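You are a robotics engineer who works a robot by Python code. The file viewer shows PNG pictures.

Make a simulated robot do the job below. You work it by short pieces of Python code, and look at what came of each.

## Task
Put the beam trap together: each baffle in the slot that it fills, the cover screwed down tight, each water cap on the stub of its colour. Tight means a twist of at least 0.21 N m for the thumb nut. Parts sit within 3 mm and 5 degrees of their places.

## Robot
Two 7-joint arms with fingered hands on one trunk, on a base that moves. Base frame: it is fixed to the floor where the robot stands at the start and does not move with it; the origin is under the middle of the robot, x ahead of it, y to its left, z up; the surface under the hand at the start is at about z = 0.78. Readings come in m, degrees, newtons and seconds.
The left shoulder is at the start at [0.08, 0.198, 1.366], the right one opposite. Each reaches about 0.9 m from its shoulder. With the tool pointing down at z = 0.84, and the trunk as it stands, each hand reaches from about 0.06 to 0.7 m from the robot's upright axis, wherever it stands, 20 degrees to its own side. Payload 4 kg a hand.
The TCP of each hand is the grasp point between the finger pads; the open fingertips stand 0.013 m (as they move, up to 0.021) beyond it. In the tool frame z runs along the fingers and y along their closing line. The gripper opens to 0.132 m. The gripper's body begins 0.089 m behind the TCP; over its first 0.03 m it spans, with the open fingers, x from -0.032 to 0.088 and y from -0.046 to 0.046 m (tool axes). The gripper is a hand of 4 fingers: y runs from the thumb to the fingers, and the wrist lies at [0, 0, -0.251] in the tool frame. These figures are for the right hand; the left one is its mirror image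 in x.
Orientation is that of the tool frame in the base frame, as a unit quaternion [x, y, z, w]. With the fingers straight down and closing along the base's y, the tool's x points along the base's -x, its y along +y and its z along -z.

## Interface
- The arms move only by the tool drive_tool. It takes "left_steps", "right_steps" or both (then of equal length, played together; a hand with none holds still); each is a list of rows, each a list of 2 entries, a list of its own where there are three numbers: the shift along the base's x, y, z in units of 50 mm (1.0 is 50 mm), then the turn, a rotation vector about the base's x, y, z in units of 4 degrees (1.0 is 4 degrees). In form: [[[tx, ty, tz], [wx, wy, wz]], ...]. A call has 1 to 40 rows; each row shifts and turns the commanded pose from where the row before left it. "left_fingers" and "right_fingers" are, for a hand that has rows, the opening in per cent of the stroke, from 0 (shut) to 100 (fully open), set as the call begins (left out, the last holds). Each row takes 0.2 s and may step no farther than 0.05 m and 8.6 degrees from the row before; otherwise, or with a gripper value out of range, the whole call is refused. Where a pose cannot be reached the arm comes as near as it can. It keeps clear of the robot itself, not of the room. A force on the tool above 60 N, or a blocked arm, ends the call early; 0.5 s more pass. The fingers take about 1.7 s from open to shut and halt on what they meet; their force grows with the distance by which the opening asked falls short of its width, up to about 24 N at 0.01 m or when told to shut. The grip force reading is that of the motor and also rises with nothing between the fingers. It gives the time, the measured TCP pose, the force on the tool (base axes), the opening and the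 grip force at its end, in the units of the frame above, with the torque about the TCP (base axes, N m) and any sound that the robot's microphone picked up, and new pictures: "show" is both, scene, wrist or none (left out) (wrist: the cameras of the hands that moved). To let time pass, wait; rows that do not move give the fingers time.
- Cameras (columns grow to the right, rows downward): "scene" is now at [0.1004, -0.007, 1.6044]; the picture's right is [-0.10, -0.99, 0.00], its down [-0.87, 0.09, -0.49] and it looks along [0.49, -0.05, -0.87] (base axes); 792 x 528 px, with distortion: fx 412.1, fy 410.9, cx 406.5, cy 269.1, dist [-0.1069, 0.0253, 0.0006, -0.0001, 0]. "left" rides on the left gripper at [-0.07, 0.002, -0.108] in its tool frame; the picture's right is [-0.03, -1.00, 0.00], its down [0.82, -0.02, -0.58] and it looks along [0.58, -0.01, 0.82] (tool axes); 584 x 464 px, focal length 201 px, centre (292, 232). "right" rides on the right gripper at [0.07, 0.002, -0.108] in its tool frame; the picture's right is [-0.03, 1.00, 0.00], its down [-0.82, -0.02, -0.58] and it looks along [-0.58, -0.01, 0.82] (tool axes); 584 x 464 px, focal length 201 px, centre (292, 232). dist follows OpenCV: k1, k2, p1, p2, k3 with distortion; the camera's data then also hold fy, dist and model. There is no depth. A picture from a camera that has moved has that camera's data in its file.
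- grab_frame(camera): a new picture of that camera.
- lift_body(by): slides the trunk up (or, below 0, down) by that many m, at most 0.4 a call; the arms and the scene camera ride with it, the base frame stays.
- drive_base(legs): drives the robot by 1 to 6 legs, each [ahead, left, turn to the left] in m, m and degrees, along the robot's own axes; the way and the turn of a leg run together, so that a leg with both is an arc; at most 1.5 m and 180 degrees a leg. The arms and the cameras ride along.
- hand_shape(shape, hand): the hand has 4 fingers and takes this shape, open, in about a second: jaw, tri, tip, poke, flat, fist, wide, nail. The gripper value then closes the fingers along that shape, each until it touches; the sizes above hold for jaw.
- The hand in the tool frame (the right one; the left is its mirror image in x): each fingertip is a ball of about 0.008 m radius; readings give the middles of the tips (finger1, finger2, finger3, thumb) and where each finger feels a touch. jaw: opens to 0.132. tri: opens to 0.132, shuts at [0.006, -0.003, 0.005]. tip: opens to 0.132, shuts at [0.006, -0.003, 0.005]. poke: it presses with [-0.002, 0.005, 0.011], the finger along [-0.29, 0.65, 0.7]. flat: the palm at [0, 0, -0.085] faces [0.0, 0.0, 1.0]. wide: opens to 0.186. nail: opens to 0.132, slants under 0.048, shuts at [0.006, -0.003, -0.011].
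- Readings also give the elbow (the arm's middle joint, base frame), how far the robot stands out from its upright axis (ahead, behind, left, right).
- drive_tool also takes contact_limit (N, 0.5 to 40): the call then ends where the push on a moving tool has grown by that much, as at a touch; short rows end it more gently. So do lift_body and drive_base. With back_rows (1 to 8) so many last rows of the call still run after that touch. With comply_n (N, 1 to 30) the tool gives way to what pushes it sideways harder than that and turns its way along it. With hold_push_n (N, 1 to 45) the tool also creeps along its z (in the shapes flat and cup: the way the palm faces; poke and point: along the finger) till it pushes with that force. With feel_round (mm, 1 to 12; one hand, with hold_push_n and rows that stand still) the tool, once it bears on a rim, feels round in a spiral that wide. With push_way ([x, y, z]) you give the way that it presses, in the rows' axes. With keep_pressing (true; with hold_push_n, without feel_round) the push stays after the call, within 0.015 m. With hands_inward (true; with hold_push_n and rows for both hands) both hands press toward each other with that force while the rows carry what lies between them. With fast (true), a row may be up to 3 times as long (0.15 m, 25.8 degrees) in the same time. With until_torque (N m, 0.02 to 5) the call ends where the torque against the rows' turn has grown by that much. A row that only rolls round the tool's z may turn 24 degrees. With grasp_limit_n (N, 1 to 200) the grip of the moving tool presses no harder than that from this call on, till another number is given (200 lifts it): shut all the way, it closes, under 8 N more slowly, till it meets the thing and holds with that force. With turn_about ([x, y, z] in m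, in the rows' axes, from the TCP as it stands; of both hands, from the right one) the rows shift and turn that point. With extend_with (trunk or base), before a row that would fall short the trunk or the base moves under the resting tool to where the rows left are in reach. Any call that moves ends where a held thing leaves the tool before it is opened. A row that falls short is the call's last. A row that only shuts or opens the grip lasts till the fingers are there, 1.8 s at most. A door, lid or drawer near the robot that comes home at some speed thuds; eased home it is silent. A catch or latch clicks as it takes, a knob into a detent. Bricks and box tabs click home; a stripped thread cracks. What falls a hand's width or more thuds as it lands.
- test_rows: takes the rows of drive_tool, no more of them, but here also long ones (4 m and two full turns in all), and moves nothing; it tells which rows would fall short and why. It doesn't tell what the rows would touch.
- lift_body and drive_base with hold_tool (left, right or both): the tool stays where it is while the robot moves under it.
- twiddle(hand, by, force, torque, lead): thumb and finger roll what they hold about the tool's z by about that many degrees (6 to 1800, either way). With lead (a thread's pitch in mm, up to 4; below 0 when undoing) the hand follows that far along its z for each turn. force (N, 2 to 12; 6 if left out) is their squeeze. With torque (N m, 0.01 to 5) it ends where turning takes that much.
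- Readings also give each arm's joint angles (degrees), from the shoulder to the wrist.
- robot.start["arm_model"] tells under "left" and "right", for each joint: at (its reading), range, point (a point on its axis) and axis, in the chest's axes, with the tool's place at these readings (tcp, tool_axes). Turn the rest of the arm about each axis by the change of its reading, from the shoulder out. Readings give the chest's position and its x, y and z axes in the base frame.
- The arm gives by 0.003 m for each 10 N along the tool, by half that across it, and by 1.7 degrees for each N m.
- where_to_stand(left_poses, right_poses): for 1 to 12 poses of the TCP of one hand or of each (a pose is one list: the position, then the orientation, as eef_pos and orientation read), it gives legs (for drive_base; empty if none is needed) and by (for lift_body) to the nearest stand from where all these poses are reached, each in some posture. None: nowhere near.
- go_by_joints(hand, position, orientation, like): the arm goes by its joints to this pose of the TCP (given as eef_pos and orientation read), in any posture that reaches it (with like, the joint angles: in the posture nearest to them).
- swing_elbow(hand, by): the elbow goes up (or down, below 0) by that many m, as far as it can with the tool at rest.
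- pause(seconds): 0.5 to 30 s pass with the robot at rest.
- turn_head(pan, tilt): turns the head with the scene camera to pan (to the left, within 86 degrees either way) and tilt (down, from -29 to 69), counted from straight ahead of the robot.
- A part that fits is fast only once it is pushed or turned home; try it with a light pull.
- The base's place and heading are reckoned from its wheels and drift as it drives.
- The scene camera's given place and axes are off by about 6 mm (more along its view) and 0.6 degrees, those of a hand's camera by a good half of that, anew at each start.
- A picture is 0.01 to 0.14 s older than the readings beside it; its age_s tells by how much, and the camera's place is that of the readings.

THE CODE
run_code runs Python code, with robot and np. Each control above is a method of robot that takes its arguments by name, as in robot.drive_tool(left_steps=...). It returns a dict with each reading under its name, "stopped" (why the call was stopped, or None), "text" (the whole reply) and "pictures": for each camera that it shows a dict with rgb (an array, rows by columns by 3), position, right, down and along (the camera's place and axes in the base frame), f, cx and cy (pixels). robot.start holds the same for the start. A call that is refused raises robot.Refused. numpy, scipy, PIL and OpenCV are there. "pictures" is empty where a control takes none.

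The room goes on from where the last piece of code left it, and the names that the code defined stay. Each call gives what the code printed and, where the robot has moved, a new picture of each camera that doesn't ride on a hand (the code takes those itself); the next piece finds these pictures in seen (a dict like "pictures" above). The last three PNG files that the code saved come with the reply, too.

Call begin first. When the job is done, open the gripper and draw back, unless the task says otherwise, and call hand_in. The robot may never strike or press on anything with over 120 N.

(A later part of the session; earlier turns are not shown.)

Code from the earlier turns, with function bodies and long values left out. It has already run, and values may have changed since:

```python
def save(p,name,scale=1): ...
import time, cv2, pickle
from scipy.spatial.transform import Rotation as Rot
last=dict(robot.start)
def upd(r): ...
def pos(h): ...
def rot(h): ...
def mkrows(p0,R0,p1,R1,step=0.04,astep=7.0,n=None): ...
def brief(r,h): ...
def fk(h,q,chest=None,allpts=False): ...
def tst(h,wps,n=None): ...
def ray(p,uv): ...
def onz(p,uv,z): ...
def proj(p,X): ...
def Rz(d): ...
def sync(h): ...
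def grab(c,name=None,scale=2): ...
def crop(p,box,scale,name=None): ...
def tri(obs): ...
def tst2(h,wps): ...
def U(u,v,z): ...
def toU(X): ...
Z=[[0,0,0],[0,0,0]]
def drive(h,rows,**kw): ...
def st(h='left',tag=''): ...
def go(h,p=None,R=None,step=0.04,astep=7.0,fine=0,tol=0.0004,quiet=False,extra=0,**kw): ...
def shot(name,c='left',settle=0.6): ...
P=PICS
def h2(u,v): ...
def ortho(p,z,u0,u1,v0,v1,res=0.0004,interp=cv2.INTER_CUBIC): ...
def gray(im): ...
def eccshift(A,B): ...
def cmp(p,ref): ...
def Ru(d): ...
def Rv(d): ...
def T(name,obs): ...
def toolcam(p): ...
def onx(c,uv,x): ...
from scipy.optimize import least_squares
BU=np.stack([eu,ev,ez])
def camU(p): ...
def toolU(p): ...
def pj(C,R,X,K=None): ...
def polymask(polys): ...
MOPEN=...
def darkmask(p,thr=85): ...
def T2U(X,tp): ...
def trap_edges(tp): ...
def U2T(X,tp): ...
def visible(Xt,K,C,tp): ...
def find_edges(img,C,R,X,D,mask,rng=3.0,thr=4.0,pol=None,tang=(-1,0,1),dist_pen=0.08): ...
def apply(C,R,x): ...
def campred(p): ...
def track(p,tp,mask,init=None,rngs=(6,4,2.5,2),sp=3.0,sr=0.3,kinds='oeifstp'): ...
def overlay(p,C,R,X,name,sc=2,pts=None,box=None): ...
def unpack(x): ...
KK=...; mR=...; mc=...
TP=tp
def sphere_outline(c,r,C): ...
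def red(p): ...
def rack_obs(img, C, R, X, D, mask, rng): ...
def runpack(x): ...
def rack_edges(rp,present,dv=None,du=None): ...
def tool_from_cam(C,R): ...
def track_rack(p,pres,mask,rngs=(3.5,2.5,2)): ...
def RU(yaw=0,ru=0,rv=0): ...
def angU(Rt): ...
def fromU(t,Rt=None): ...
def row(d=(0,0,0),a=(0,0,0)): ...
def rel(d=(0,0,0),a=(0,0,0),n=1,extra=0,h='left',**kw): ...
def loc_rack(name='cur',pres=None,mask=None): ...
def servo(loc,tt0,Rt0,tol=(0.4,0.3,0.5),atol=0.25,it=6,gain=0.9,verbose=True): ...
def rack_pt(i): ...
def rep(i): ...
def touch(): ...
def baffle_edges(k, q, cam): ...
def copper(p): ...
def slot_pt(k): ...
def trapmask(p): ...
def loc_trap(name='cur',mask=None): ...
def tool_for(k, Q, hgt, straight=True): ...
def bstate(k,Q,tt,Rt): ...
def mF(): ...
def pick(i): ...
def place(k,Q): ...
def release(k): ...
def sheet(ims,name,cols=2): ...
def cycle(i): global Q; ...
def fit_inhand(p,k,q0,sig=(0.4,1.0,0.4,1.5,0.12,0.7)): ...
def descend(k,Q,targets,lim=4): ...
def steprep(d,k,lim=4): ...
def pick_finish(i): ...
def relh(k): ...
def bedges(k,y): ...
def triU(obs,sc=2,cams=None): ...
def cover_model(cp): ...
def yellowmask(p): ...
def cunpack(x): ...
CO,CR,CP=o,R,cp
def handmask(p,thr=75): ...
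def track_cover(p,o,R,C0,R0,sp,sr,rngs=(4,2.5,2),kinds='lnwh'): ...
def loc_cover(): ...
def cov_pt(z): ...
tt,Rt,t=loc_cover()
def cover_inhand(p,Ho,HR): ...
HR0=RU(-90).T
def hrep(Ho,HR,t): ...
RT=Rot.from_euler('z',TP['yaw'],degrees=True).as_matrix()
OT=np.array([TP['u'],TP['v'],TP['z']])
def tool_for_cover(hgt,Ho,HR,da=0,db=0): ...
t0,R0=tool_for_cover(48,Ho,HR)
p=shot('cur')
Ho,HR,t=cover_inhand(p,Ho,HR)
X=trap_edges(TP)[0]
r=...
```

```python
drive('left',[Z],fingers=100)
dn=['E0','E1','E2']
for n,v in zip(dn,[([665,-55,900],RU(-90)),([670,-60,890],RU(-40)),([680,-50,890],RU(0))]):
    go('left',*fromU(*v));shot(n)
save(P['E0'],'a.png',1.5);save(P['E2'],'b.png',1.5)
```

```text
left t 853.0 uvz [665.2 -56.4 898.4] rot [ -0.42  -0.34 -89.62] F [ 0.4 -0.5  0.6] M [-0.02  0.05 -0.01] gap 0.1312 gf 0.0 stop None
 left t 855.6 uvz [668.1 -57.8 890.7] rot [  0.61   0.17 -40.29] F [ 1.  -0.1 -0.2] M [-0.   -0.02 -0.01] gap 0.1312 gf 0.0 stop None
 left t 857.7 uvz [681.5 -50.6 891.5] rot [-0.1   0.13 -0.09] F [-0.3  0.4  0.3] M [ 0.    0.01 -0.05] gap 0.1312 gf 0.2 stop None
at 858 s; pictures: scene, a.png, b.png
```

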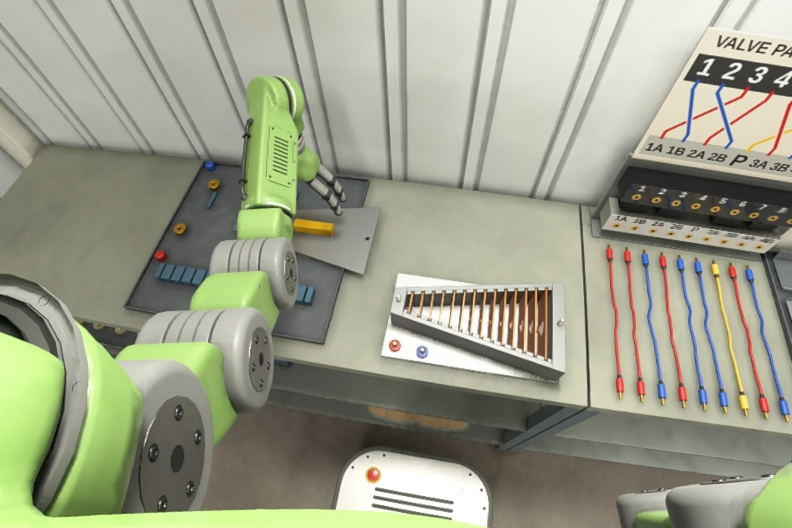

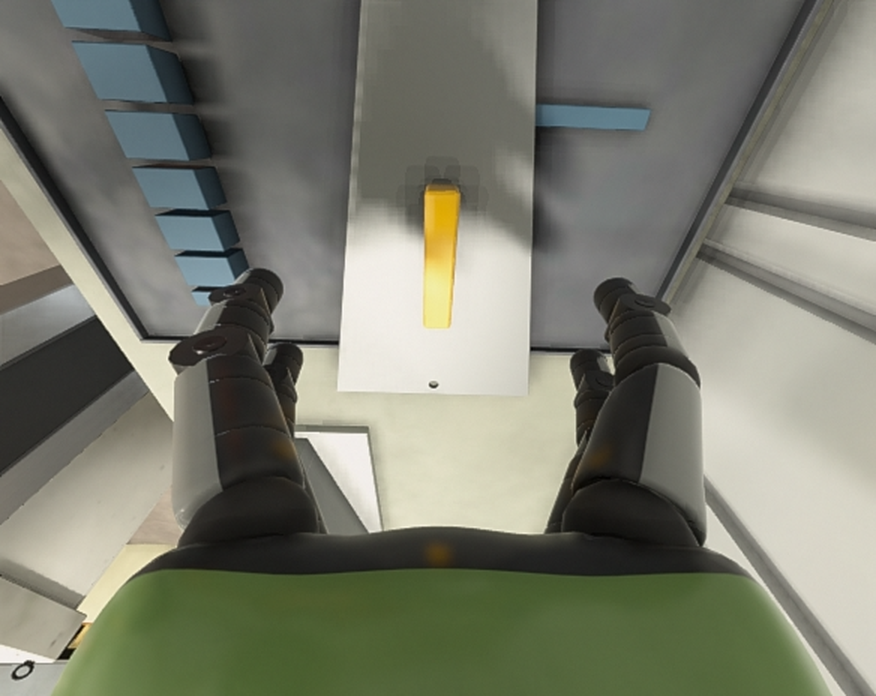

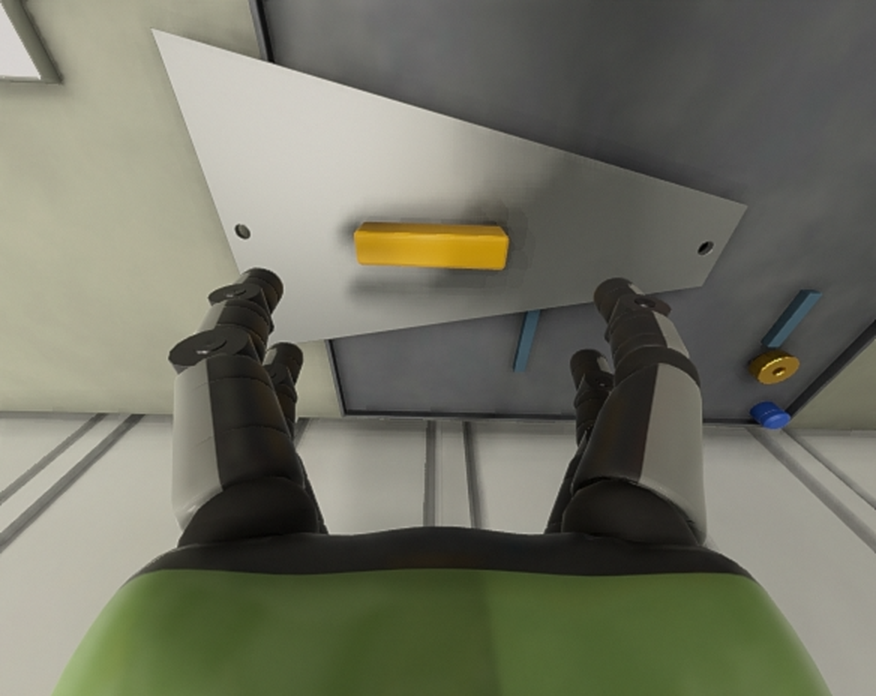

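```python
hw=triU(dict(E0=(433.5,384.5),E2=(242,231.5)),1.5);print(hw)
def onzU(p,uv,z,cam=None):
    C,R=campred(p) if cam is None else cam;v=R@np.array([(uv[0]-KK[1])/KK[0],(uv[1]-KK[2])/KK[0],1]);return C+v*(z-C[2])/v[2]
hn=onzU(P['E2'],(705.5/1.5,248/1.5),797);print(hn)
hw=hw[0];d=hn-hw
dtools={n:toolU(P[n]) for n in dn}
xc=np.r_[(hn+hw)/2,np.degrees(d[2]/308),0,-np.degrees(np.arctan2(d[0],d[1])),[CP[k] for k in['Lo','w0','s','hb','hr']],np.zeros(6*len(dn))];xc0=xc.copy()
for rng in(6,4,3,2,2):
    o,R,cp,cams=cunpack(xc);X,D,K=cover_model(cp);obs={}
    for n in dn:
        m,nn,ok,g=find_edges(gray(P[n]['rgb']),*cams[n],X@R.T+o,D@R.T,MOPEN|yellowmask(P[n]),rng,thr=5,tang=(-.5,0,.5));obs[n]=(m,nn,ok)
    def f(x,raw=False):
        o,R,cp,cams=cunpack(x);X=cover_model(cp)[0]@R.T+o
        r=np.concatenate([((pj(*cams[n],X[obs[n][2]])[0]-obs[n][0][obs[n][2]])*obs[n][1][obs[n][2]]).sum(1) for n in dn])
        if raw: return r
        sc=rng/7;r=np.sign(r)*sc*np.sqrt(np.log1p((r/sc)**2));d=x[11:].reshape(-1,6)
        return np.r_[r/0.6,(d[:,:3]/0.5).ravel(),(d[:,3:]/0.06).ravel(),(x[6:11]-xc0[6:11])/np.array([.02,.02,.0001,.02,.02])]
    xc=least_squares(f,xc,x_scale='jac',max_nfev=15).x
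    print(np.median(abs(f(xc,True))),np.round(xc[:6],2))
CO,CR,_,cams=cunpack(xc)
if np.median(abs(f(xc,True)))<0.15:
    Rg=CR@RU(-90)
    go('left',*fromU(cov_pt(75),Rg));drive('left',[Z],fingers=30)
    go('left',*fromU(cov_pt(48),Rg),step=0.01)
    tt,Rt=servo(loc_cover,cov_pt(45),Rg,tol=(0.7,0.8,1.5))
    for hz in(28,18,15):
        e=cov_pt(hz)-tt;e[:2]*=0.8;r=rel(e,n=max(1,int(abs(e[2])/3)),contact_limit=3);tt,Rt,t=loc_cover();print(np.round(CR.T@(tt-CO),2),np.round(Rot.from_matrix(Rt@Rg.T).as_rotvec(degrees=True),2),np.round(mF(),1),r['stopped'])
        if r['stopped']: break
    t=P['cur']['trk'];overlay(P['cur'],t['C'],t['R'],t['X'][t['ok']],'a.png',1);print(last['left_joint angles'])
```

```text
(array([ 665.1, -180.3,  796.9]), [[-0.3, -0.3], [-0.4, 0.5]])
[667.9666 130.0956 797.    ]
0.08982769442370302 [666.11 -25.38 797.15   0.04  -0.    -0.58]
0.0867415532893702 [666.12 -25.37 797.15   0.03  -0.    -0.58]
0.08177460104013137 [666.12 -25.35 797.14   0.02  -0.01  -0.58]
0.08181661188847345 [666.12 -25.33 797.14   0.01  -0.03  -0.58]
0.08091322552020941 [666.12 -25.33 797.14   0.01  -0.03  -0.58]
 left t 861.3 uvz [665.5 -55.2 872. ] rot [ -0.24   0.15 -90.52] F [ 0.6 -0.3  0.1] M [ 0.01 -0.   -0.03] gap 0.1312 gf 0.1 stop None
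 left t 864.7 uvz [665.4 -55.1 846. ] rot [ -0.35   0.29 -90.52] F [ 0.1 -0.5  0.3] M [0.   0.01 0.02] gap 0.0389 gf 0.0 stop None
  servo 0 e [-0.18 -0.41 -2.46] ea [ 0.01 -0.32 -0.15] x [-0.   0.4 -1. ] res 0.12 88
  servo 1 e [-0.28  0.49 -0.93] ea [-0.14  0.17  0.34] x [-0.5 -0.3  0.1] res 0.11 90
  servo 2 e [-0.2   0.71  0.15] ea [ 0.25  0.13 -0.21] x [-0.5  0.7 -0.6] res 0.06 91
[  0.76 -30.04  27.17] [-0.29 -0.07  0.18] [ 0.1  0.  -0.3] None
[ -0.89 -30.11  18.24] [-0.32 -0.12  0.2 ] [0.1 0.3 0.1] None
[  0.41 -31.02  15.03] [-0.22 -0.12  0.21] [ 0.2 -0.2  1.5] None
[12.9, 32.0, 10.2, 50.3, 143.4, 112.8, -49.9]
at 873 s; pictures: scene, a.png
```

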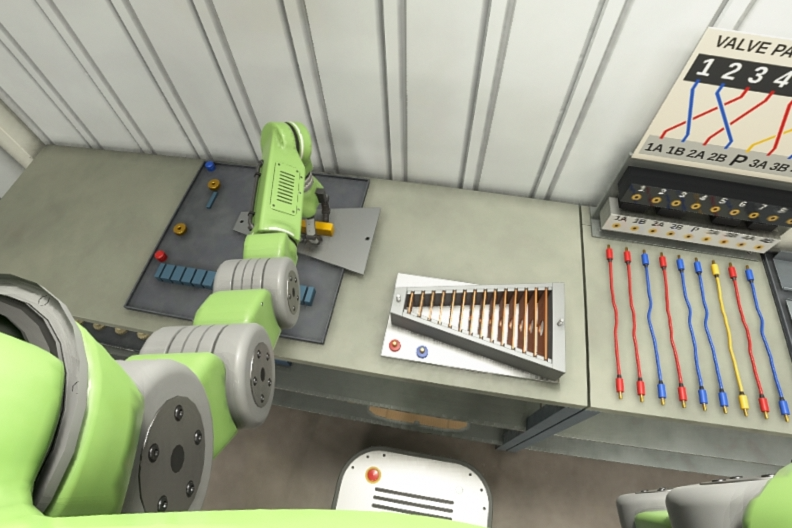

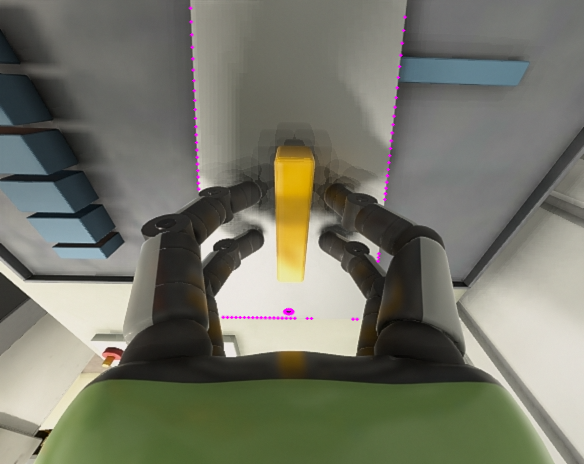

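```python
rel((-0.3,0.4,0.3));rel(extra=3,fingers=0);st()
tt,Rt,t=loc_cover();print(np.round(CR.T@(tt-CO),2),np.round(mF(),1),touch())
Ho=Rt.T@(CO-tt);HR=Rt.T@CR
def chk():
    global Ho,HR
    p=shot('cur');Ho,HR,t=cover_inhand(p,Ho,HR);hrep(Ho,HR,t);return t['N']>40 and mF()[2]<-4
rel((0,0,8),n=4,extra=1);ok=chk()
for d,n in[((0,-50,0),4),((0,50,0),4),((-20,-50,0),4),((20,50,0),2),((0,-50,0),2),((0,50,0),2)]:
    if not ok: break
    r=rel(d,n=n);ok=chk() and not r['stopped']
```

```text
left t 874.9 uvz [665.4 -54.9 811.5] rot [ -0.04  -0.38 -90.52] F [ 2.5 -0.9 -0.4] M [ 0.02  0.03 -0.03] gap 0.0164 gf 23.5 stop None
[ -0.33 -30.13  13.97] [ 1.5  0.3 -0.2] [[-0.0183, 0.0103, 0.0057], [0.017, 0.0086, 0.0051], [0.0183, -0.0119, 0.005], [-0.0189, -0.0111, 0.0047]]
  grasp pt in cover [ -0.34 -29.44  14.05] cover tilt vs tool (a,b,z axes) [ 0.35  0.18 -0.05] res 0.06 73 F [-0.03 -0.04 -5.39] M [ 0.02 -0.    0.  ]
  grasp pt in cover [ -0.23 -29.43  14.05] cover tilt vs tool (a,b,z axes) [ 0.29 -0.02 -0.03] res 0.07 71 F [ 0.29  0.34 -5.52] M [0.01 0.02 0.02]
  grasp pt in cover [ -0.31 -29.46  14.08] cover tilt vs tool (a,b,z axes) [ 0.41  0.07 -0.09] res 0.07 73 F [ 0.26 -0.16 -5.43] M [-0.    0.03  0.03]
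  grasp pt in cover [ -0.24 -29.53  14.13] cover tilt vs tool (a,b,z axes) [ 0.32 -0.04 -0.06] res 0.06 73 F [-0.03 -0.22 -5.7 ] M [-0.01  0.   -0.01]
  grasp pt in cover [ -0.04 -29.35  14.11] cover tilt vs tool (a,b,z axes) [ 0.62 -0.38 -0.35] res 0.07 75 F [ 0.21  0.43 -5.78] M [-0.01 -0.01  0.03]
  grasp pt in cover [ -0.01 -29.32  14.07] cover tilt vs tool (a,b,z axes) [ 0.59 -0.45 -0.36] res 0.06 76 F [ 0.23  0.14 -5.26] M [-0.02  0.02  0.03]
  grasp pt in cover [  0.03 -29.09  14.06] cover tilt vs tool (a,b,z axes) [ 0.71 -0.52 -0.39] res 0.07 73 F [-0.14  0.04 -5.8 ] M [0.01 0.05 0.01]
at 888 s; pictures: scene
```

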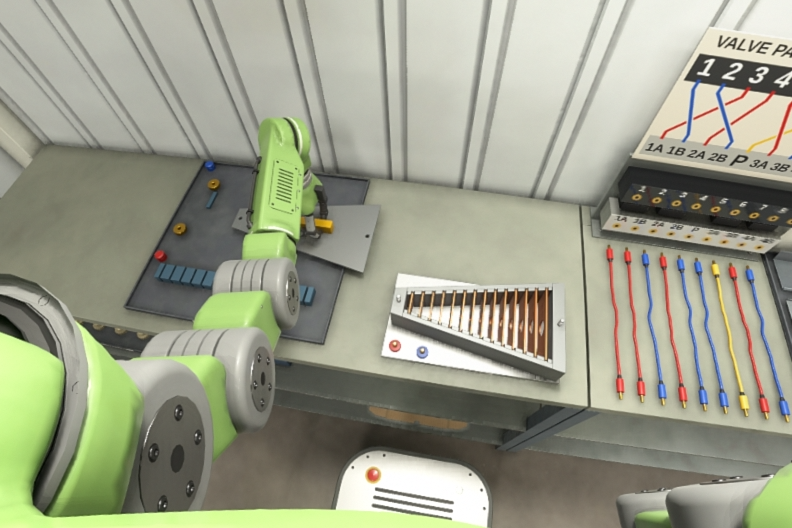

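```python
def slow(t1,R1=None,v=10.,h='left',**kw):
    # eased move, at most v mm a row
    p1=fromU(t1);R1=rot(h) if R1 is None else Rot.from_matrix(BU.T@R1)
    d=p1-pos(h);rv=(R1*rot(h).inv()).as_rotvec(degrees=True)
    n=int(max(3,np.ceil(1.35*max(np.linalg.norm(d)*1000/v,np.linalg.norm(rv)/6))))
    w=np.minimum(1,np.minimum(np.arange(n)+.7,np.arange(n)[::-1]+.7)/max(1,n/4));w/=w.sum()
    rows=[[list(map(float,d*x/0.05)),list(map(float,rv*x/4))] for x in w]
    while rows:
        r=drive(h,rows[:40],**kw);rows=rows[40:]
        if r['stopped']: break
    return r
t0,R0=tool_for_cover(45,Ho,HR);print(t0)
for wp in([665,-60,832],[665,-240,832],[660,-250,t0[2]],None):
    t0,R0=tool_for_cover(45,Ho,HR)
    r=slow(t0 if wp is None else wp,R0);st()
    if r['stopped'] or not chk(): print('PROBLEM');break
p=P['cur'];X=trap_edges(TP)[0];overlay(p,*campred(p),X,'a.png',2);
```

```text
[ 495.1868 -464.8128  911.9794]
 left t 889.3 uvz [667.2 -60.9 831.6] rot [ -0.93  -0.29 -90.44] F [-0.6 -0.4 -4.7] M [ 0.    0.   -0.03] gap 0.0168 gf 24.1 stop None
  grasp pt in cover [ -0.02 -28.95  14.03] cover tilt vs tool (a,b,z axes) [ 0.72 -0.46 -0.35] res 0.07 75 F [ 0.17  0.1  -5.47] M [0.03 0.03 0.  ]
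   >> stopped in row 10 (left hand): the held thing left the tool; the commanded pose is now the measured one
 left t 892.2 uvz [ 665.  -106.1  834.1] rot [ -0.69  -0.44 -90.51] F [-1.8 -0.1  2.9] M [-0.01 -0.02  0.04] gap 0.0 gf 11.8 stop stopped in row 10 (left hand): the held thing left the tool; the commanded pose is now the measured one
PROBLEM
at 892 s; pictures: scene, a.png
```

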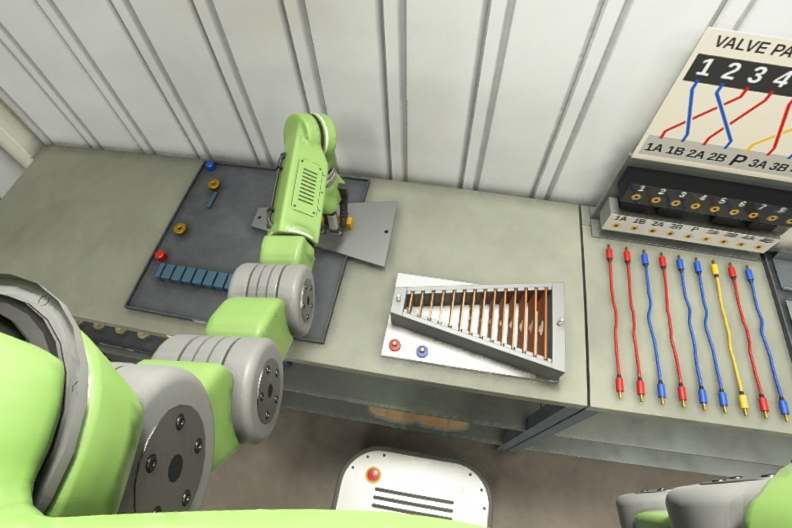

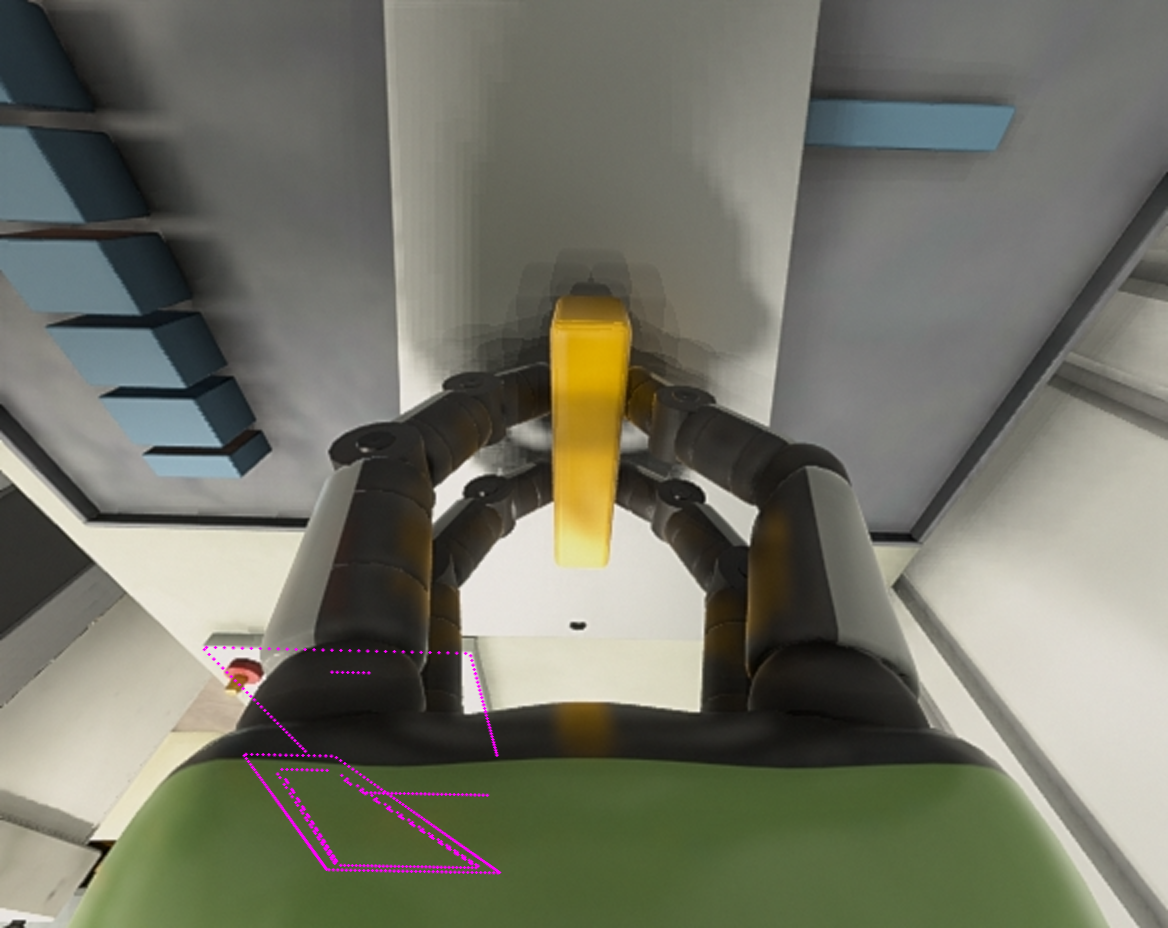

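```python
print(last['text'][:900])
rel((0,0,25),n=4);drive('left',[Z],fingers=30)
def relocate(o_guess,R_guess):
    global CO,CR
    p=shot('cur');C0,R0=campred(p)
    best=None
    for dv in(0,-6,6,-12,12):
        t=track_cover(p,o_guess+[0,dv,0],R_guess,C0,R0,np.array([8,8,3.]),np.array([1,1,2.]),rngs=(10,6,4,2.5,2))
        sc=t['N']-100*t['res']
        if best is None or sc>best[0]: best=(sc,t,dv)
    sc,t,dv=best;Rr=R0@t['R'].T
    CO=C0+Rr@(o_guess+[0,dv,0]-t['C']);CR=Rr@R_guess;print('cover',np.round(CO,1),np.round(Rot.from_matrix(CR).as_rotvec(degrees=True),2),round(t['res'],2),t['N'])
    overlay(p,t['C'],t['R'],t['X'][t['ok']],'a.png',1.0.__int__()*2)
relocate(np.array([666,-68,797.1]),CR)
```

```text
t: 892.2
left_eef_pos: [0.6727, 0.0321, 0.8341]
left_orientation: [0.773, -0.634, 0.004, 0.005]
left_wrist_force: [-1.7, -0.5, 2.9]
left_moment: [-0.01, -0.02, 0.04]
left_finger_gap: 0.0
left_gripper_force: 11.8
left_shape: jaw
left_fingertips: [[-0.0178, 0.0086, 0.006], [0.0177, 0.0082, 0.0062], [0.0177, -0.0062, 0.005], [-0.0183, -0.0061, 0.0048]]
left_touch: [-, -, [0.0178, -0.0067, 0.007], [-0.0203, -0.007, 0.0071]]
left_joint angles: [7.7, 28.2, 15.3, 53.4, 139.9, 120.1, -48.7]
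left_elbow: [0.3797, -0.0635, 1.0863]
right_eef_pos: [0.4465, -0.9559, 0.9063]
right_orientation: [0.073, 0.997, 0.002, 0.001]
right_wrist_force: [0.6, -0.3, 0.3]
right_moment: [-0.01, -0.04, -0.01]
right_finger_gap: 0.1321
right_gripper_force: 0.2
right_shape: jaw
right_fingertips: [[0.0181, 0.0737, 0.005], [-0.0183, 0.0733, 0.0052], [-0.0179, -0.0743, 0.0054], [0.0175, -0.074, 0.0042]]
right_joint angles: [
cover [662.3 -70.5 794.9] [ 0.69 -0.35  1.28] 0.14 41
at 896 s; pictures: scene, a.png
```

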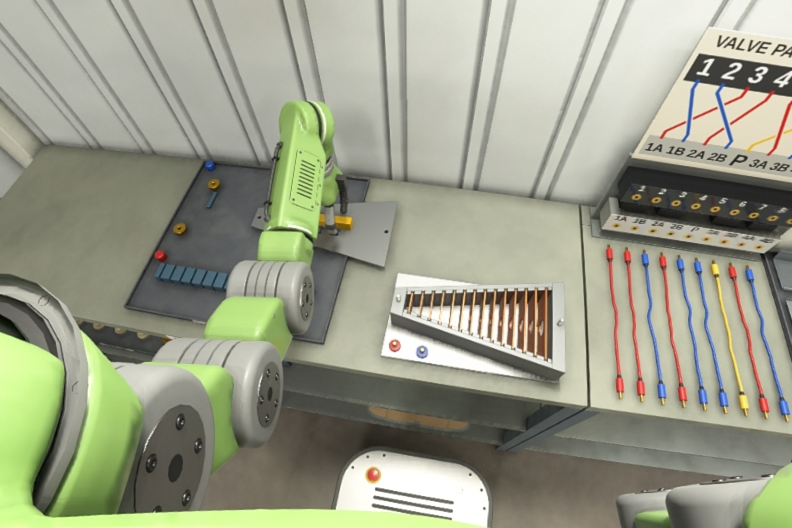

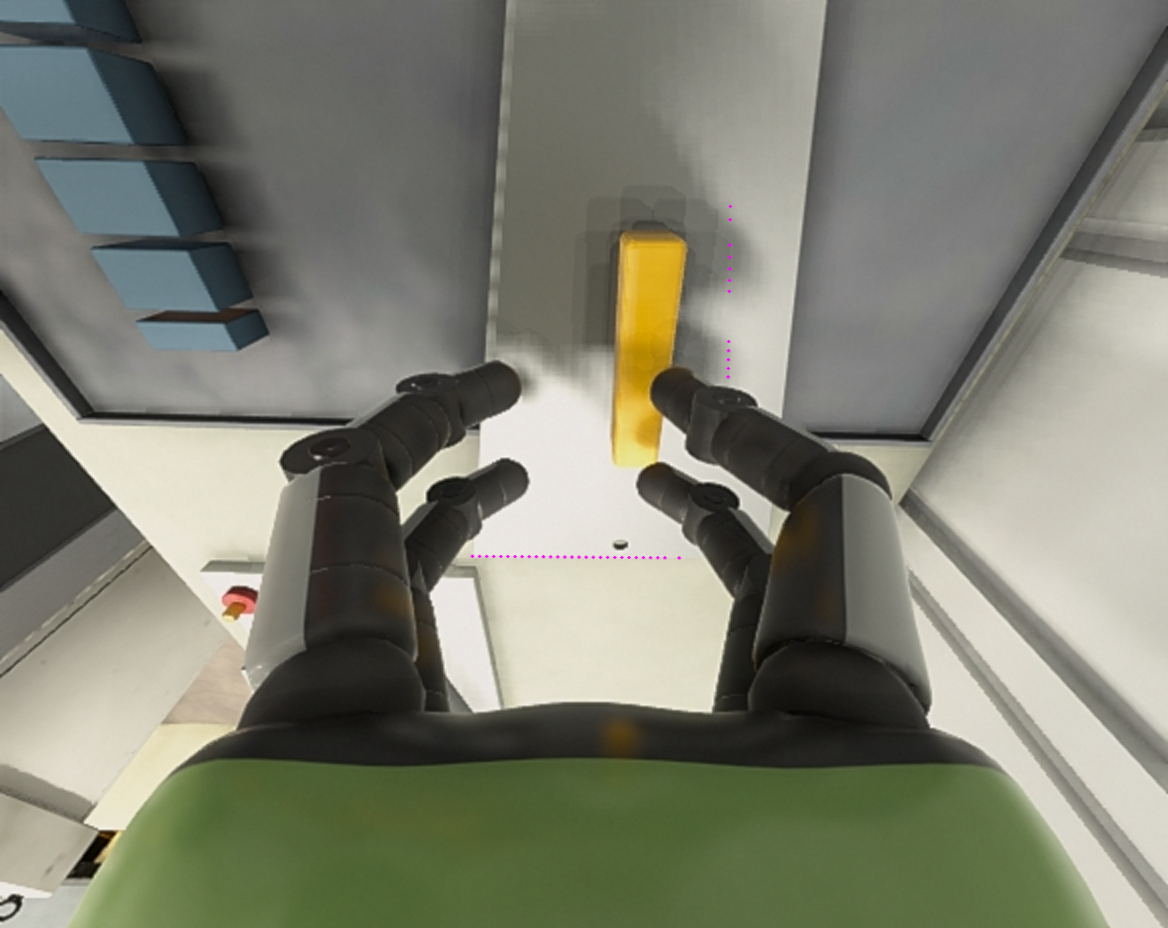

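```python
def handle_guess(p,z=821):
    im=np.asarray(p['rgb']).astype(np.float32);m=((im[...,0]-im[...,2])>70)&(im[...,1]>0.6*im[...,0]);m[350:]=0
    n,lab,stats,cen=cv2.connectedComponentsWithStats(m.astype(np.uint8));j=1+np.argmax(stats[1:,4])
    ys,xs=np.nonzero(lab==j);W=np.array([onzU(p,(x,y),z) for x,y in zip(xs,ys)])
    (cx,cy),(w,h),a=cv2.minAreaRect(W[:,:2].astype(np.float32))
    yaw=((a+45)%90)-45
    return np.array([cx,cy]),yaw,(w,h)
def relocate(show=True):
    global CO,CR
    p=shot('cur');C0,R0=campred(p);c,yaw,wh=handle_guess(p);Rq=Rot.from_euler('z',yaw,degrees=True).as_matrix()
    best=None
    for dv in(0,-6,6):
      for z in(797,790):
        og=np.r_[c,z]+Rq@[0,29+dv,0]
        t=track_cover(p,og,Rq,C0,R0,np.array([8,8,4.]),np.array([1.5,1,2.]),rngs=(9,6,4,2.5,2))
        sc=t['N']-100*t['res']
        if best is None or sc>best[0]: best=(sc,t,og)
    sc,t,og=best;Rr=R0@t['R'].T
    CO=C0+Rr@(og-t['C']);CR=Rr@Rq;print('cover',np.round(c,1),round(yaw,1),np.round(CO,1),np.round(Rot.from_matrix(CR).as_rotvec(degrees=True),2),round(t['res'],2),t['N'])
    if show: overlay(p,t['C'],t['R'],t['X'][t['ok']],'a.png',1)
    return t['N']>60 and t['res']<0.15
rel((22,0,20),n=3);drive('left',[Z],fingers=50);print(relocate())
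```

```text
cover [688. -95.] 0.9 [687.7 -65.5 797.4] [0.09 0.21 0.85] 0.08 111
True
at 898 s; pictures: scene, a.png
```

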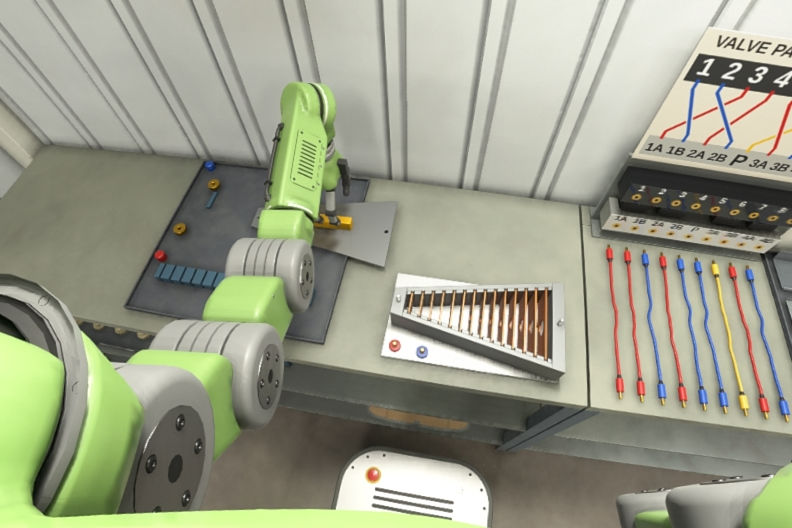

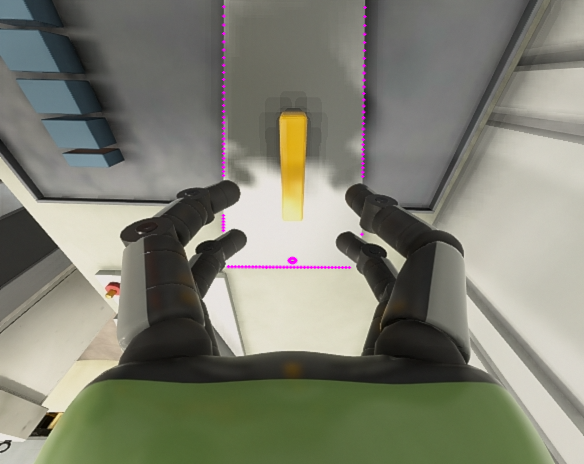

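```python
def approach_cover(hs):
    global Rg
    Rg=CR@RU(-90)
    if abs(last['left_finger_gap']-0.039)>0.003: drive('left',[Z],fingers=30)
    go('left',*fromU(cov_pt(48),Rg),step=0.01,quiet=True)
    tt,Rt=servo(loc_cover,cov_pt(45),Rg,tol=(0.7,0.8,1.5),verbose=False)
    for hz in hs:
        e=cov_pt(hz)-tt;e[:2]*=0.8;r=rel(e,n=max(1,int(abs(e[2])/3)),contact_limit=3);tt,Rt,t=loc_cover();print(np.round(CR.T@(tt-CO),2),np.round(Rot.from_matrix(Rt@Rg.T).as_rotvec(degrees=True),2),np.round(mF(),1),r['stopped'])
        if r['stopped']: break
    return tt,Rt
approach_cover((30,25))
rel(extra=3,fingers=0);st()
for j in range(8):
    r=rel((0,0,-1.2),extra=1);tt,Rt,t=loc_cover();print(np.round(CR.T@(tt-CO),2),np.round(mF(),1),last['left_gripper_force'],np.round(np.array(last['left_fingertips'])[:,1:]*1000,1).tolist())
    if mF()[2]>22: break
```

```text
[  0.62 -30.64  30.12] [ 0.08 -0.27 -0.23] [-0.  -0.1  0.1] None
[ -0.34 -30.54  24.74] [ 0.   -0.25 -0.24] [-0.1 -0.1 -0.1] None
 left t 912.3 uvz [687.7 -95.1 821.1] rot [  0.14   0.11 -89.46] F [ 0.5 -0.1 -0.2] M [ 0.01  0.04 -0.06] gap 0.017 gf 24.0 stop None
[ -0.15 -30.22  23.72] [ 0.4 -0.2  0. ] 23.8 [[14.4, 3.5], [14.7, 4.7], [-14.4, 4.0], [-15.2, 3.4]]
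[ -0.14 -30.39  23.61] [2.2 0.8 1.2] 23.8 [[14.4, 3.5], [14.7, 4.7], [-14.4, 4.0], [-15.2, 3.4]]
[ -0.07 -30.42  23.45] [-0.8  0.   5.4] 23.6 [[14.4, 3.5], [14.7, 4.7], [-14.4, 4.0], [-15.2, 3.4]]
[  0.12 -30.46  23.35] [-3.1 -0.2  8.2] 24.3 [[15.1, 3.4], [14.7, 4.7], [-14.4, 4.0], [-15.2, 3.4]]
[  0.08 -30.62  23.37] [-3.   1.9  9.8] 24.0 [[15.1, 3.4], [14.7, 4.7], [-14.4, 4.0], [-15.2, 3.4]]
[  0.21 -30.35  23.17] [-5.2  0.2 13.7] 24.1 [[15.1, 3.4], [14.7, 4.7], [-14.4, 4.0], [-15.2, 3.4]]
[  0.31 -30.4   23.08] [-6.3  0.2 15.5] 23.8 [[15.1, 3.4], [14.7, 4.7], [-14.4, 4.0], [-15.2, 3.4]]
[  0.2  -30.54  22.9 ] [-4.5  0.2 16.8] 24.3 [[15.1, 3.4], [14.7, 4.7], [-14.4, 4.0], [-15.2, 3.4]]
at 922 s; pictures: scene
```

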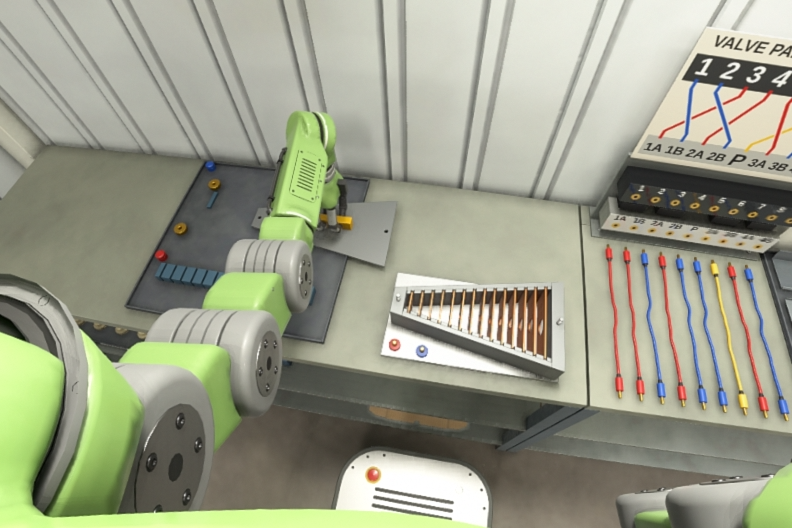

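```python
rel((0,0,9),n=3);rel(extra=2,fingers=30);st()
tt,Rt,t=loc_cover()
for hz in(19,17.5):
    e=cov_pt(hz)-tt;e[:2]*=0.8;r=rel(e,n=max(1,int(abs(e[2])/3)),contact_limit=3);tt,Rt,t=loc_cover();print(np.round(CR.T@(tt-CO),2),np.round(mF(),1))
rel(extra=3,fingers=0);tt,Rt,t=loc_cover();Ho=Rt.T@(CO-tt);HR=Rt.T@CR
def chk():
    global Ho,HR
    p=shot('cur');Ho,HR,t=cover_inhand(p,Ho,HR);hrep(Ho,HR,t);print('     ',np.round(toU(pos('left'))*1000,1),last['left_joint angles'],last['chest position'][2],np.round(np.array(last['left_fingertips'])[:,1:]*1000,1).tolist());return t['N']>40 and mF()[2]<-4
rel((0,0,6),n=3,extra=1);ok=chk()
for d,n in[((-20,30,0),6),((0,-40,0),8),((0,50,0),10),((0,-60,0),15),((0,60,0),25)]:
    if not ok: break
    r=rel(d,n=n);ok=not r['stopped'] and chk()
```

```text
left t 924.8 uvz [687.8 -94.9 821.2] rot [  0.     0.   -89.46] F [ 0.1 -0.1  0.6] M [-0.02  0.   -0.01] gap 0.039 gf 0.0 stop None
[ -0.07 -30.04  18.95] [-0.2  0.2 -0.1]
[ -0.02 -31.3   17.43] [-0.2  0.   0.2]
  grasp pt in cover [  0.66 -30.96  16.7 ] cover tilt vs tool (a,b,z axes) [-0.3  -0.48  0.47] res 0.05 70 F [ 0.02 -0.16 -5.68] M [ 0.01 -0.01  0.02]
      [687.6 -95.2 818.9] [8.0, 36.1, 9.1, 45.9, 143.9, 110.9, -43.2] 1.3293 [[15.2, 5.0], [15.1, 4.8], [-15.3, 4.2], [-15.1, 4.8]]
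  grasp pt in cover [  0.69 -30.88  16.71] cover tilt vs tool (a,b,z axes) [-0.28 -0.52  0.48] res 0.05 71 F [-0.07  0.07 -5.38] M [-0.03 -0.   -0.02]
      [668.  -65.1 820.8] [11.6, 30.9, 12.6, 50.2, 141.9, 114.8, -48.8] 1.3293 [[15.2, 5.0], [15.1, 4.8], [-15.3, 4.2], [-15.1, 4.8]]
  grasp pt in cover [  0.69 -30.99  16.76] cover tilt vs tool (a,b,z axes) [-0.34 -0.53  0.49] res 0.05 71 F [ 0.11 -0.39 -5.7 ] M [ 0.    0.01 -0.01]
      [ 667.8 -105.6  822.5] [7.3, 28.8, 13.9, 52.4, 140.8, 116.8, -45.6] 1.3293 [[15.2, 5.0], [15.1, 4.8], [-15.3, 4.2], [-15.1, 4.8]]
  grasp pt in cover [  0.65 -30.91  16.75] cover tilt vs tool (a,b,z axes) [-0.29 -0.46  0.46] res 0.05 74 F [ 0.25 -0.01 -5.5 ] M [-0.01  0.   -0.01]
      [666.6 -57.  821.4] [12.6, 31.0, 12.9, 49.8, 141.9, 114.7, -49.7] 1.3293 [[15.2, 5.0], [13.3, 5.0], [-15.3, 4.2], [-15.1, 4.8]]
  grasp pt in cover [  0.46 -30.92  16.67] cover tilt vs tool (a,b,z axes) [-0.49 -0.15  0.54] res 0.06 75 F [-0.01 -0.19 -5.66] M [-0.04 -0.    0.02]
      [ 666.3 -114.3  821.1] [6.4, 28.2, 14.3, 52.6, 140.7, 116.8, -44.7] 1.3293 [[15.2, 5.0], [13.3, 5.0], [-15.3, 4.2], [-15.1, 4.8]]
  grasp pt in cover [  0.57 -30.87  16.74] cover tilt vs tool (a,b,z axes) [-0.35 -0.34  0.49] res 0.06 77 F [-0.12  0.01 -6.02] M [0. 0. 0.]
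      [668.1 -55.9 822.8] [12.5, 31.2, 13.1, 49.3, 142.0, 114.6, -49.6] 1.3293 [[15.2, 5.0], [13.3, 5.0], [-15.3, 4.2], [-15.1, 4.8]]
at 951 s; pictures: scene
```

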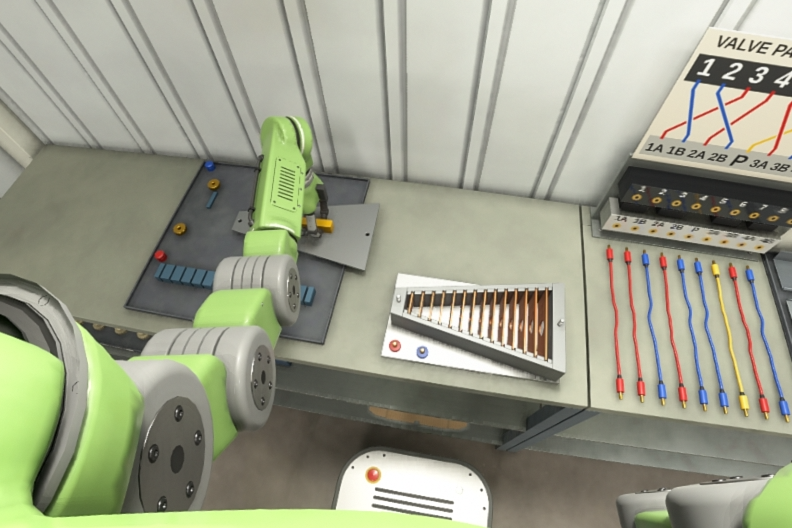

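```python
t0,R0=tool_for_cover(45,Ho,HR)
for wp in([665,-60,835],[665,-200,835],[665,-60,835],[665,-100,860],[665,-230,860]):
    r=slow(wp,R0)
    if r['stopped'] or not chk(): print('PROBLEM');break
```

```text
grasp pt in cover [  0.46 -30.63  16.69] cover tilt vs tool (a,b,z axes) [-0.34 -0.19  0.5 ] res 0.07 73 F [-0.17 -0.18 -5.82] M [ 0.02  0.03 -0.03]
      [663.3 -60.5 834.1] [12.1, 29.5, 15.6, 50.8, 139.6, 118.7, -52.8] 1.3293 [[15.2, 5.0], [13.3, 5.0], [-15.3, 4.2], [-15.1, 4.8]]
  grasp pt in cover [  0.59 -30.68  16.91] cover tilt vs tool (a,b,z axes) [-0.43 -0.11  0.43] res 0.13 79 F [-0.34 -0.13 -5.24] M [-0.01 -0.01  0.01]
      [ 664.8 -199.8  834. ] [-3.1, 26.5, 16.7, 54.5, 138.2, 121.0, -39.4] 1.3298 [[15.2, 5.0], [13.3, 5.0], [-15.3, 4.2], [-15.1, 4.8]]
  grasp pt in cover [  0.43 -30.71  16.77] cover tilt vs tool (a,b,z axes) [-0.4  -0.16  0.39] res 0.06 75 F [-0.11  0.02 -5.94] M [-0.01 -0.02  0.02]
      [666.1 -60.6 836.5] [11.7, 29.2, 16.6, 50.5, 138.9, 119.0, -52.6] 1.3308 [[15.2, 5.0], [13.3, 5.0], [-15.3, 4.2], [-15.1, 4.8]]
  grasp pt in cover [  0.39 -30.5   16.81] cover tilt vs tool (a,b,z axes) [-0.42 -0.12  0.42] res 0.06 66 F [ 0.25 -0.06 -5.73] M [0. 0. 0.]
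      [ 664.5 -100.9  858.8] [7.9, 25.9, 21.1, 53.7, 135.6, 126.1, -53.4] 1.3308 [[15.2, 5.0], [13.3, 5.0], [-15.3, 4.2], [-15.1, 4.8]]
  grasp pt in cover [  0.6  -30.67  17.03] cover tilt vs tool (a,b,z axes) [-0.51  0.01  0.26] res 0.16 72 F [-0.13 -0.05 -5.44] M [-0.03 -0.04 -0.03]
      [ 666.  -229.3  861.6] [-6.2, 25.9, 20.4, 55.1, 134.8, 126.9, -39.6] 1.3295 [[15.2, 5.0], [13.3, 5.0], [-15.3, 4.2], [-15.1, 4.8]]
at 969 s; pictures: scene
```

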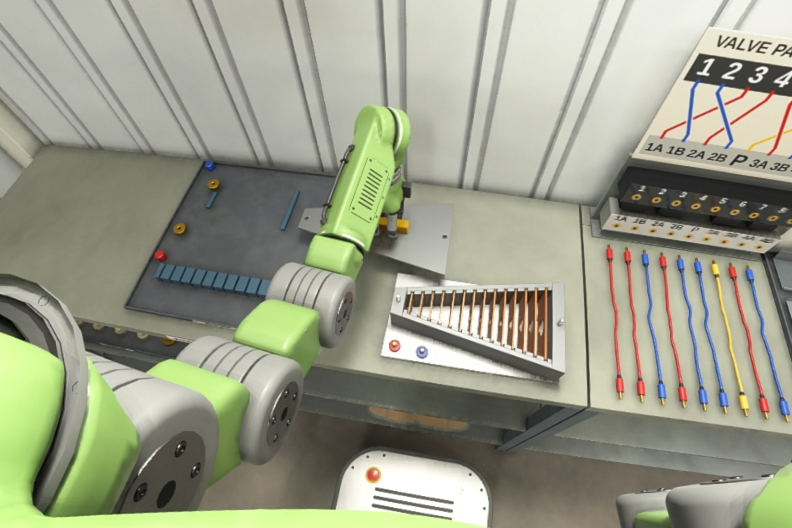

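```python
t0,R0=tool_for_cover(40,Ho,HR);print(t0)
for wp in([660,-235,t0[2]],[640,-330,t0[2]],[570,-420,t0[2]],None):
    t0,R0=tool_for_cover(40,Ho,HR)
    r=slow(t0 if wp is None else wp,R0,v=8)
    if r['stopped'] or not chk(): print('PROBLEM');break
p=P['cur'];X=trap_edges(TP)[0];overlay(p,*campred(p),X,'a.png',2);
```

```text
[ 495.7465 -466.3948  909.9503]
  grasp pt in cover [  0.54 -30.56  17.05] cover tilt vs tool (a,b,z axes) [-0.52  0.1   0.25] res 0.13 76 F [ 0.02  0.01 -5.49] M [-0.02  0.01 -0.01]
      [ 659.5 -233.9  910.8] [-7.1, 22.5, 29.2, 56.9, 125.9, 139.0, -46.7] 1.3295 [[15.2, 5.0], [13.3, 5.0], [-15.3, 4.2], [-15.1, 4.8]]
  grasp pt in cover [  0.34 -30.99  17.33] cover tilt vs tool (a,b,z axes) [-0.74  0.09  0.38] res 0.11 78 F [-0.03  0.2  -5.5 ] M [-0.02  0.04  0.02]
      [ 639.  -330.2  908.2] [-17.7, 23.1, 27.5, 58.1, 126.0, 139.4, -36.3] 1.3308 [[15.2, 5.0], [13.3, 5.0], [-15.3, 4.2], [-15.1, 4.8]]
  grasp pt in cover [  0.27 -30.85  17.04] cover tilt vs tool (a,b,z axes) [-0.64  0.32  0.14] res 0.15 50 F [ 0.07 -0.25 -5.38] M [ 0.   -0.04 -0.01]
      [ 569.9 -418.8  908.8] [-30.1, 16.7, 31.2, 63.5, 121.4, 145.3, -28.9] 1.3308 [[15.4, 3.8], [13.3, 5.0], [-15.3, 4.2], [-15.1, 4.8]]
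  grasp pt in cover [  0.33 -29.75  16.89] cover tilt vs tool (a,b,z axes) [-0.38  0.15  0.07] res 0.19 80 F [ 0.04  0.14 -5.51] M [-0.01  0.01 -0.01]
      [ 496.  -467.6  912.7] [-40.0, 8.1, 37.1, 69.2, 115.3, 152.7, -24.7] 1.3296 [[15.4, 3.8], [13.3, 5.0], [-15.3, 4.2], [-15.1, 4.8]]
at 985 s; pictures: scene, a.png
```

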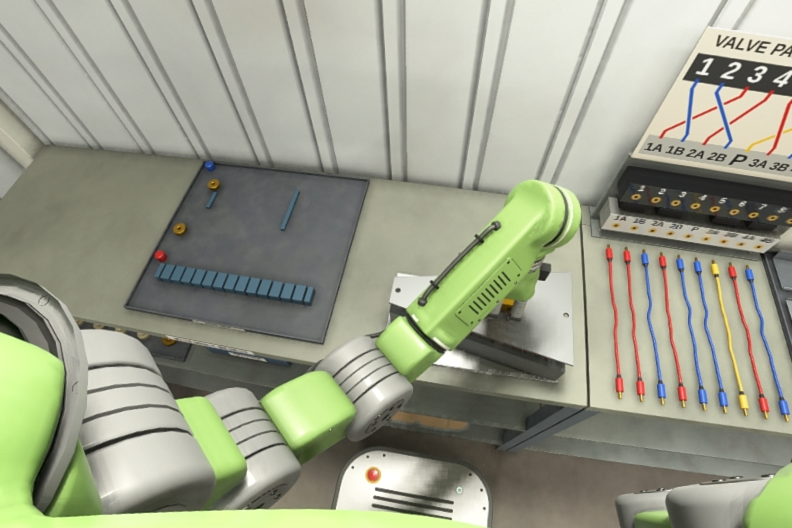

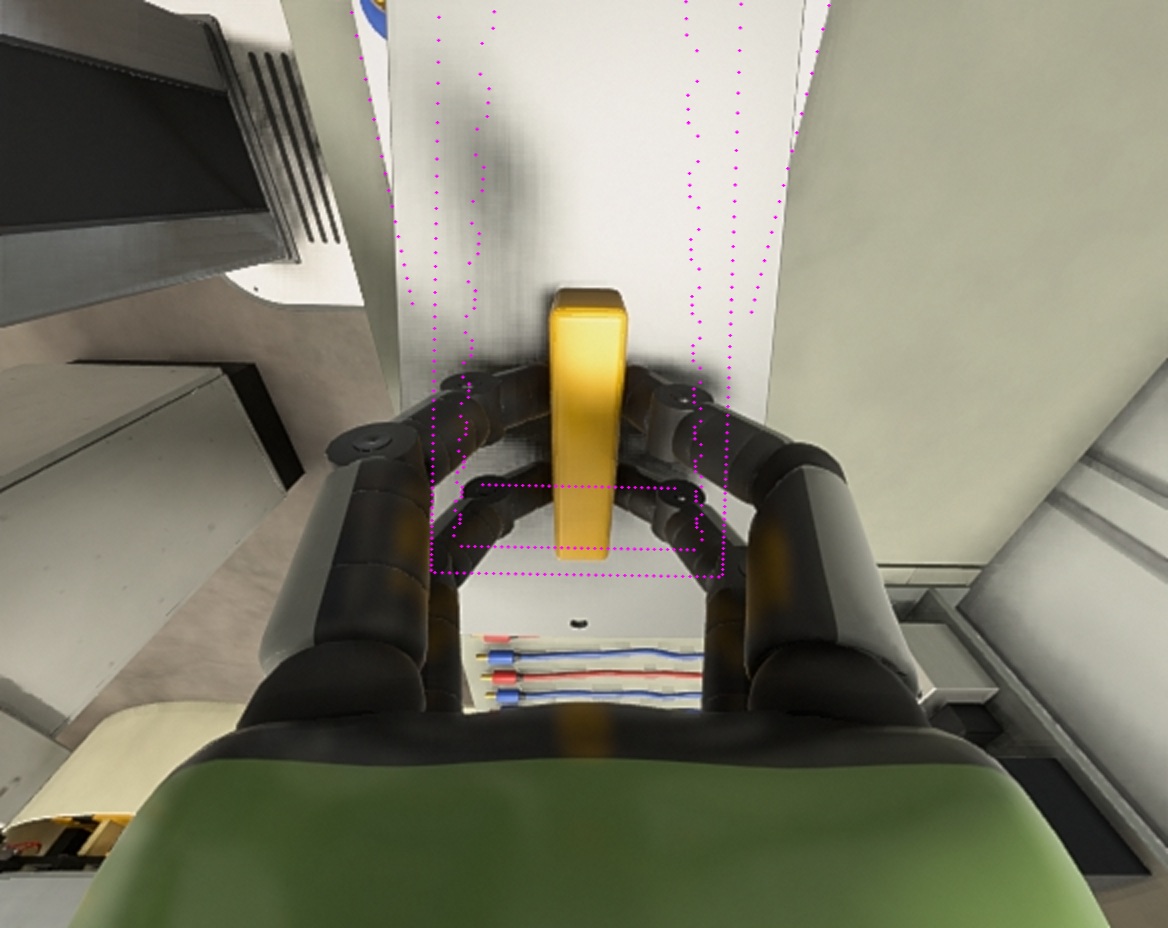

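```python
def cover_mask(Ho,HR):
    wo=lambda b:CP['w0']-CP['s']*b
    pts=np.array([[wo(110),110,0],[wo(-166),-166,0],[-wo(-166),-166,0],[-wo(110),110,0]])@HR.T+Ho
    m=np.zeros((464,584),np.uint8);cv2.fillPoly(m,[np.round(pj(mc,mR,pts)[0]).astype(np.int32)],1)
    return cv2.dilate(m,np.ones((7,7),np.uint8))
HR=HR0@Rot.from_rotvec([-0.5,0.15,0.15],degrees=True).as_matrix();Ho=-HR@np.array([0.35,-30.6,16.9])
def loc_under():
    p=shot('cur');t=track(p,TP,cover_mask(Ho,HR)|handmask(p),rngs=(3,2),sp=0.55,sr=0.06,kinds='p');p['trk']=t;return (*tool_from_cam(t['C'],t['R']),t)
def cstate(tt,Rt):
    W=U2T((np.array([[0,154,0],[0,-154,0],[80,-150,0],[-80,-150,0.]])@HR.T+Ho)@Rt.T+tt,TP)-[[0,154,0],[0,-154,0],[80,-150,0],[-80,-150,0.]]
    print('  narrow',np.round(W[0],2),'wide',np.round(W[1],2),'roll dz',np.round(W[2,2]-W[3,2],2),'F',np.round(mF(),1),'M',np.round(toU(last['left_moment']),2));return W
tt,Rt=servo(loc_under,*tool_for_cover(29,Ho,HR),tol=(0.6,0.7,1.0),atol=0.2,gain=0.7);cstate(tt,Rt)
for hgt in(26,23,20):
    t0,R0=tool_for_cover(hgt,Ho,HR);e=t0-tt;e[:2]*=0.5
    r=rel(e,n=2,contact_limit=3);tt,Rt,t=loc_under();cstate(tt,Rt)
    if r['stopped'] or mF()[2]>-3.5: break
save(P['cur'],'a.png',2)
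```

```text
servo 0 e [ -0.49   2.53 -13.57] ea [-0.33  0.18 -0.08] x [-0.4  0.   0.4] res 0.1 11
  servo 1 e [ 0.46  0.55 -3.78] ea [-0.35  0.3  -0.02] x [-0.2  0.   0.5] res 0.07 17
  servo 2 e [-0.12 -0.33 -1.49] ea [ 0.23 -0.16 -0.04] x [-0.   0.   0.5] res 0.06 18
  servo 3 e [-0.19  0.28  0.1 ] ea [ 0.24 -0.19 -0.04] x [-0.5  0.   1. ] res 0.14 19
  servo 4 e [ 0.07 -0.55  0.11] ea [-0.49  0.09  0.02] x [ 0.6 -0.   0.8] res 0.18 19
  servo 5 e [ 0.61 -0.08  0.84] ea [-0.04  0.14 -0.12] x [-0.1  0.   0.4] res 0.08 19
  servo 6 e [-0.47  1.43 -0.59] ea [-0.04  0.1  -0.1 ] x [-0.   0.   0.9] res 0.1 19
  narrow [ 0.19 -1.41 29.72] wide [ 0.72 -1.41 29.5 ] roll dz 0.29 F [-0.2 -0.1 -6. ] M [-0.04 -0.02  0.01]
  narrow [ 0.76 -0.26 26.34] wide [ 1.25 -0.26 26.16] roll dz 0.4 F [ 0.1  0.1 -5.5] M [-0.01  0.03  0.  ]
  narrow [ 0.91 -1.01 22.94] wide [ 1.15 -1.01 22.75] roll dz 0.21 F [ 0.  -0.2 -5.8] M [-0.03 -0.    0.01]
  narrow [-1.14 -0.27 20.31] wide [-0.38 -0.27 19.78] roll dz 0.42 F [-0.  -2.  -5.4] M [-0.01  0.05 -0.02]
at 997 s; pictures: scene, a.png
```

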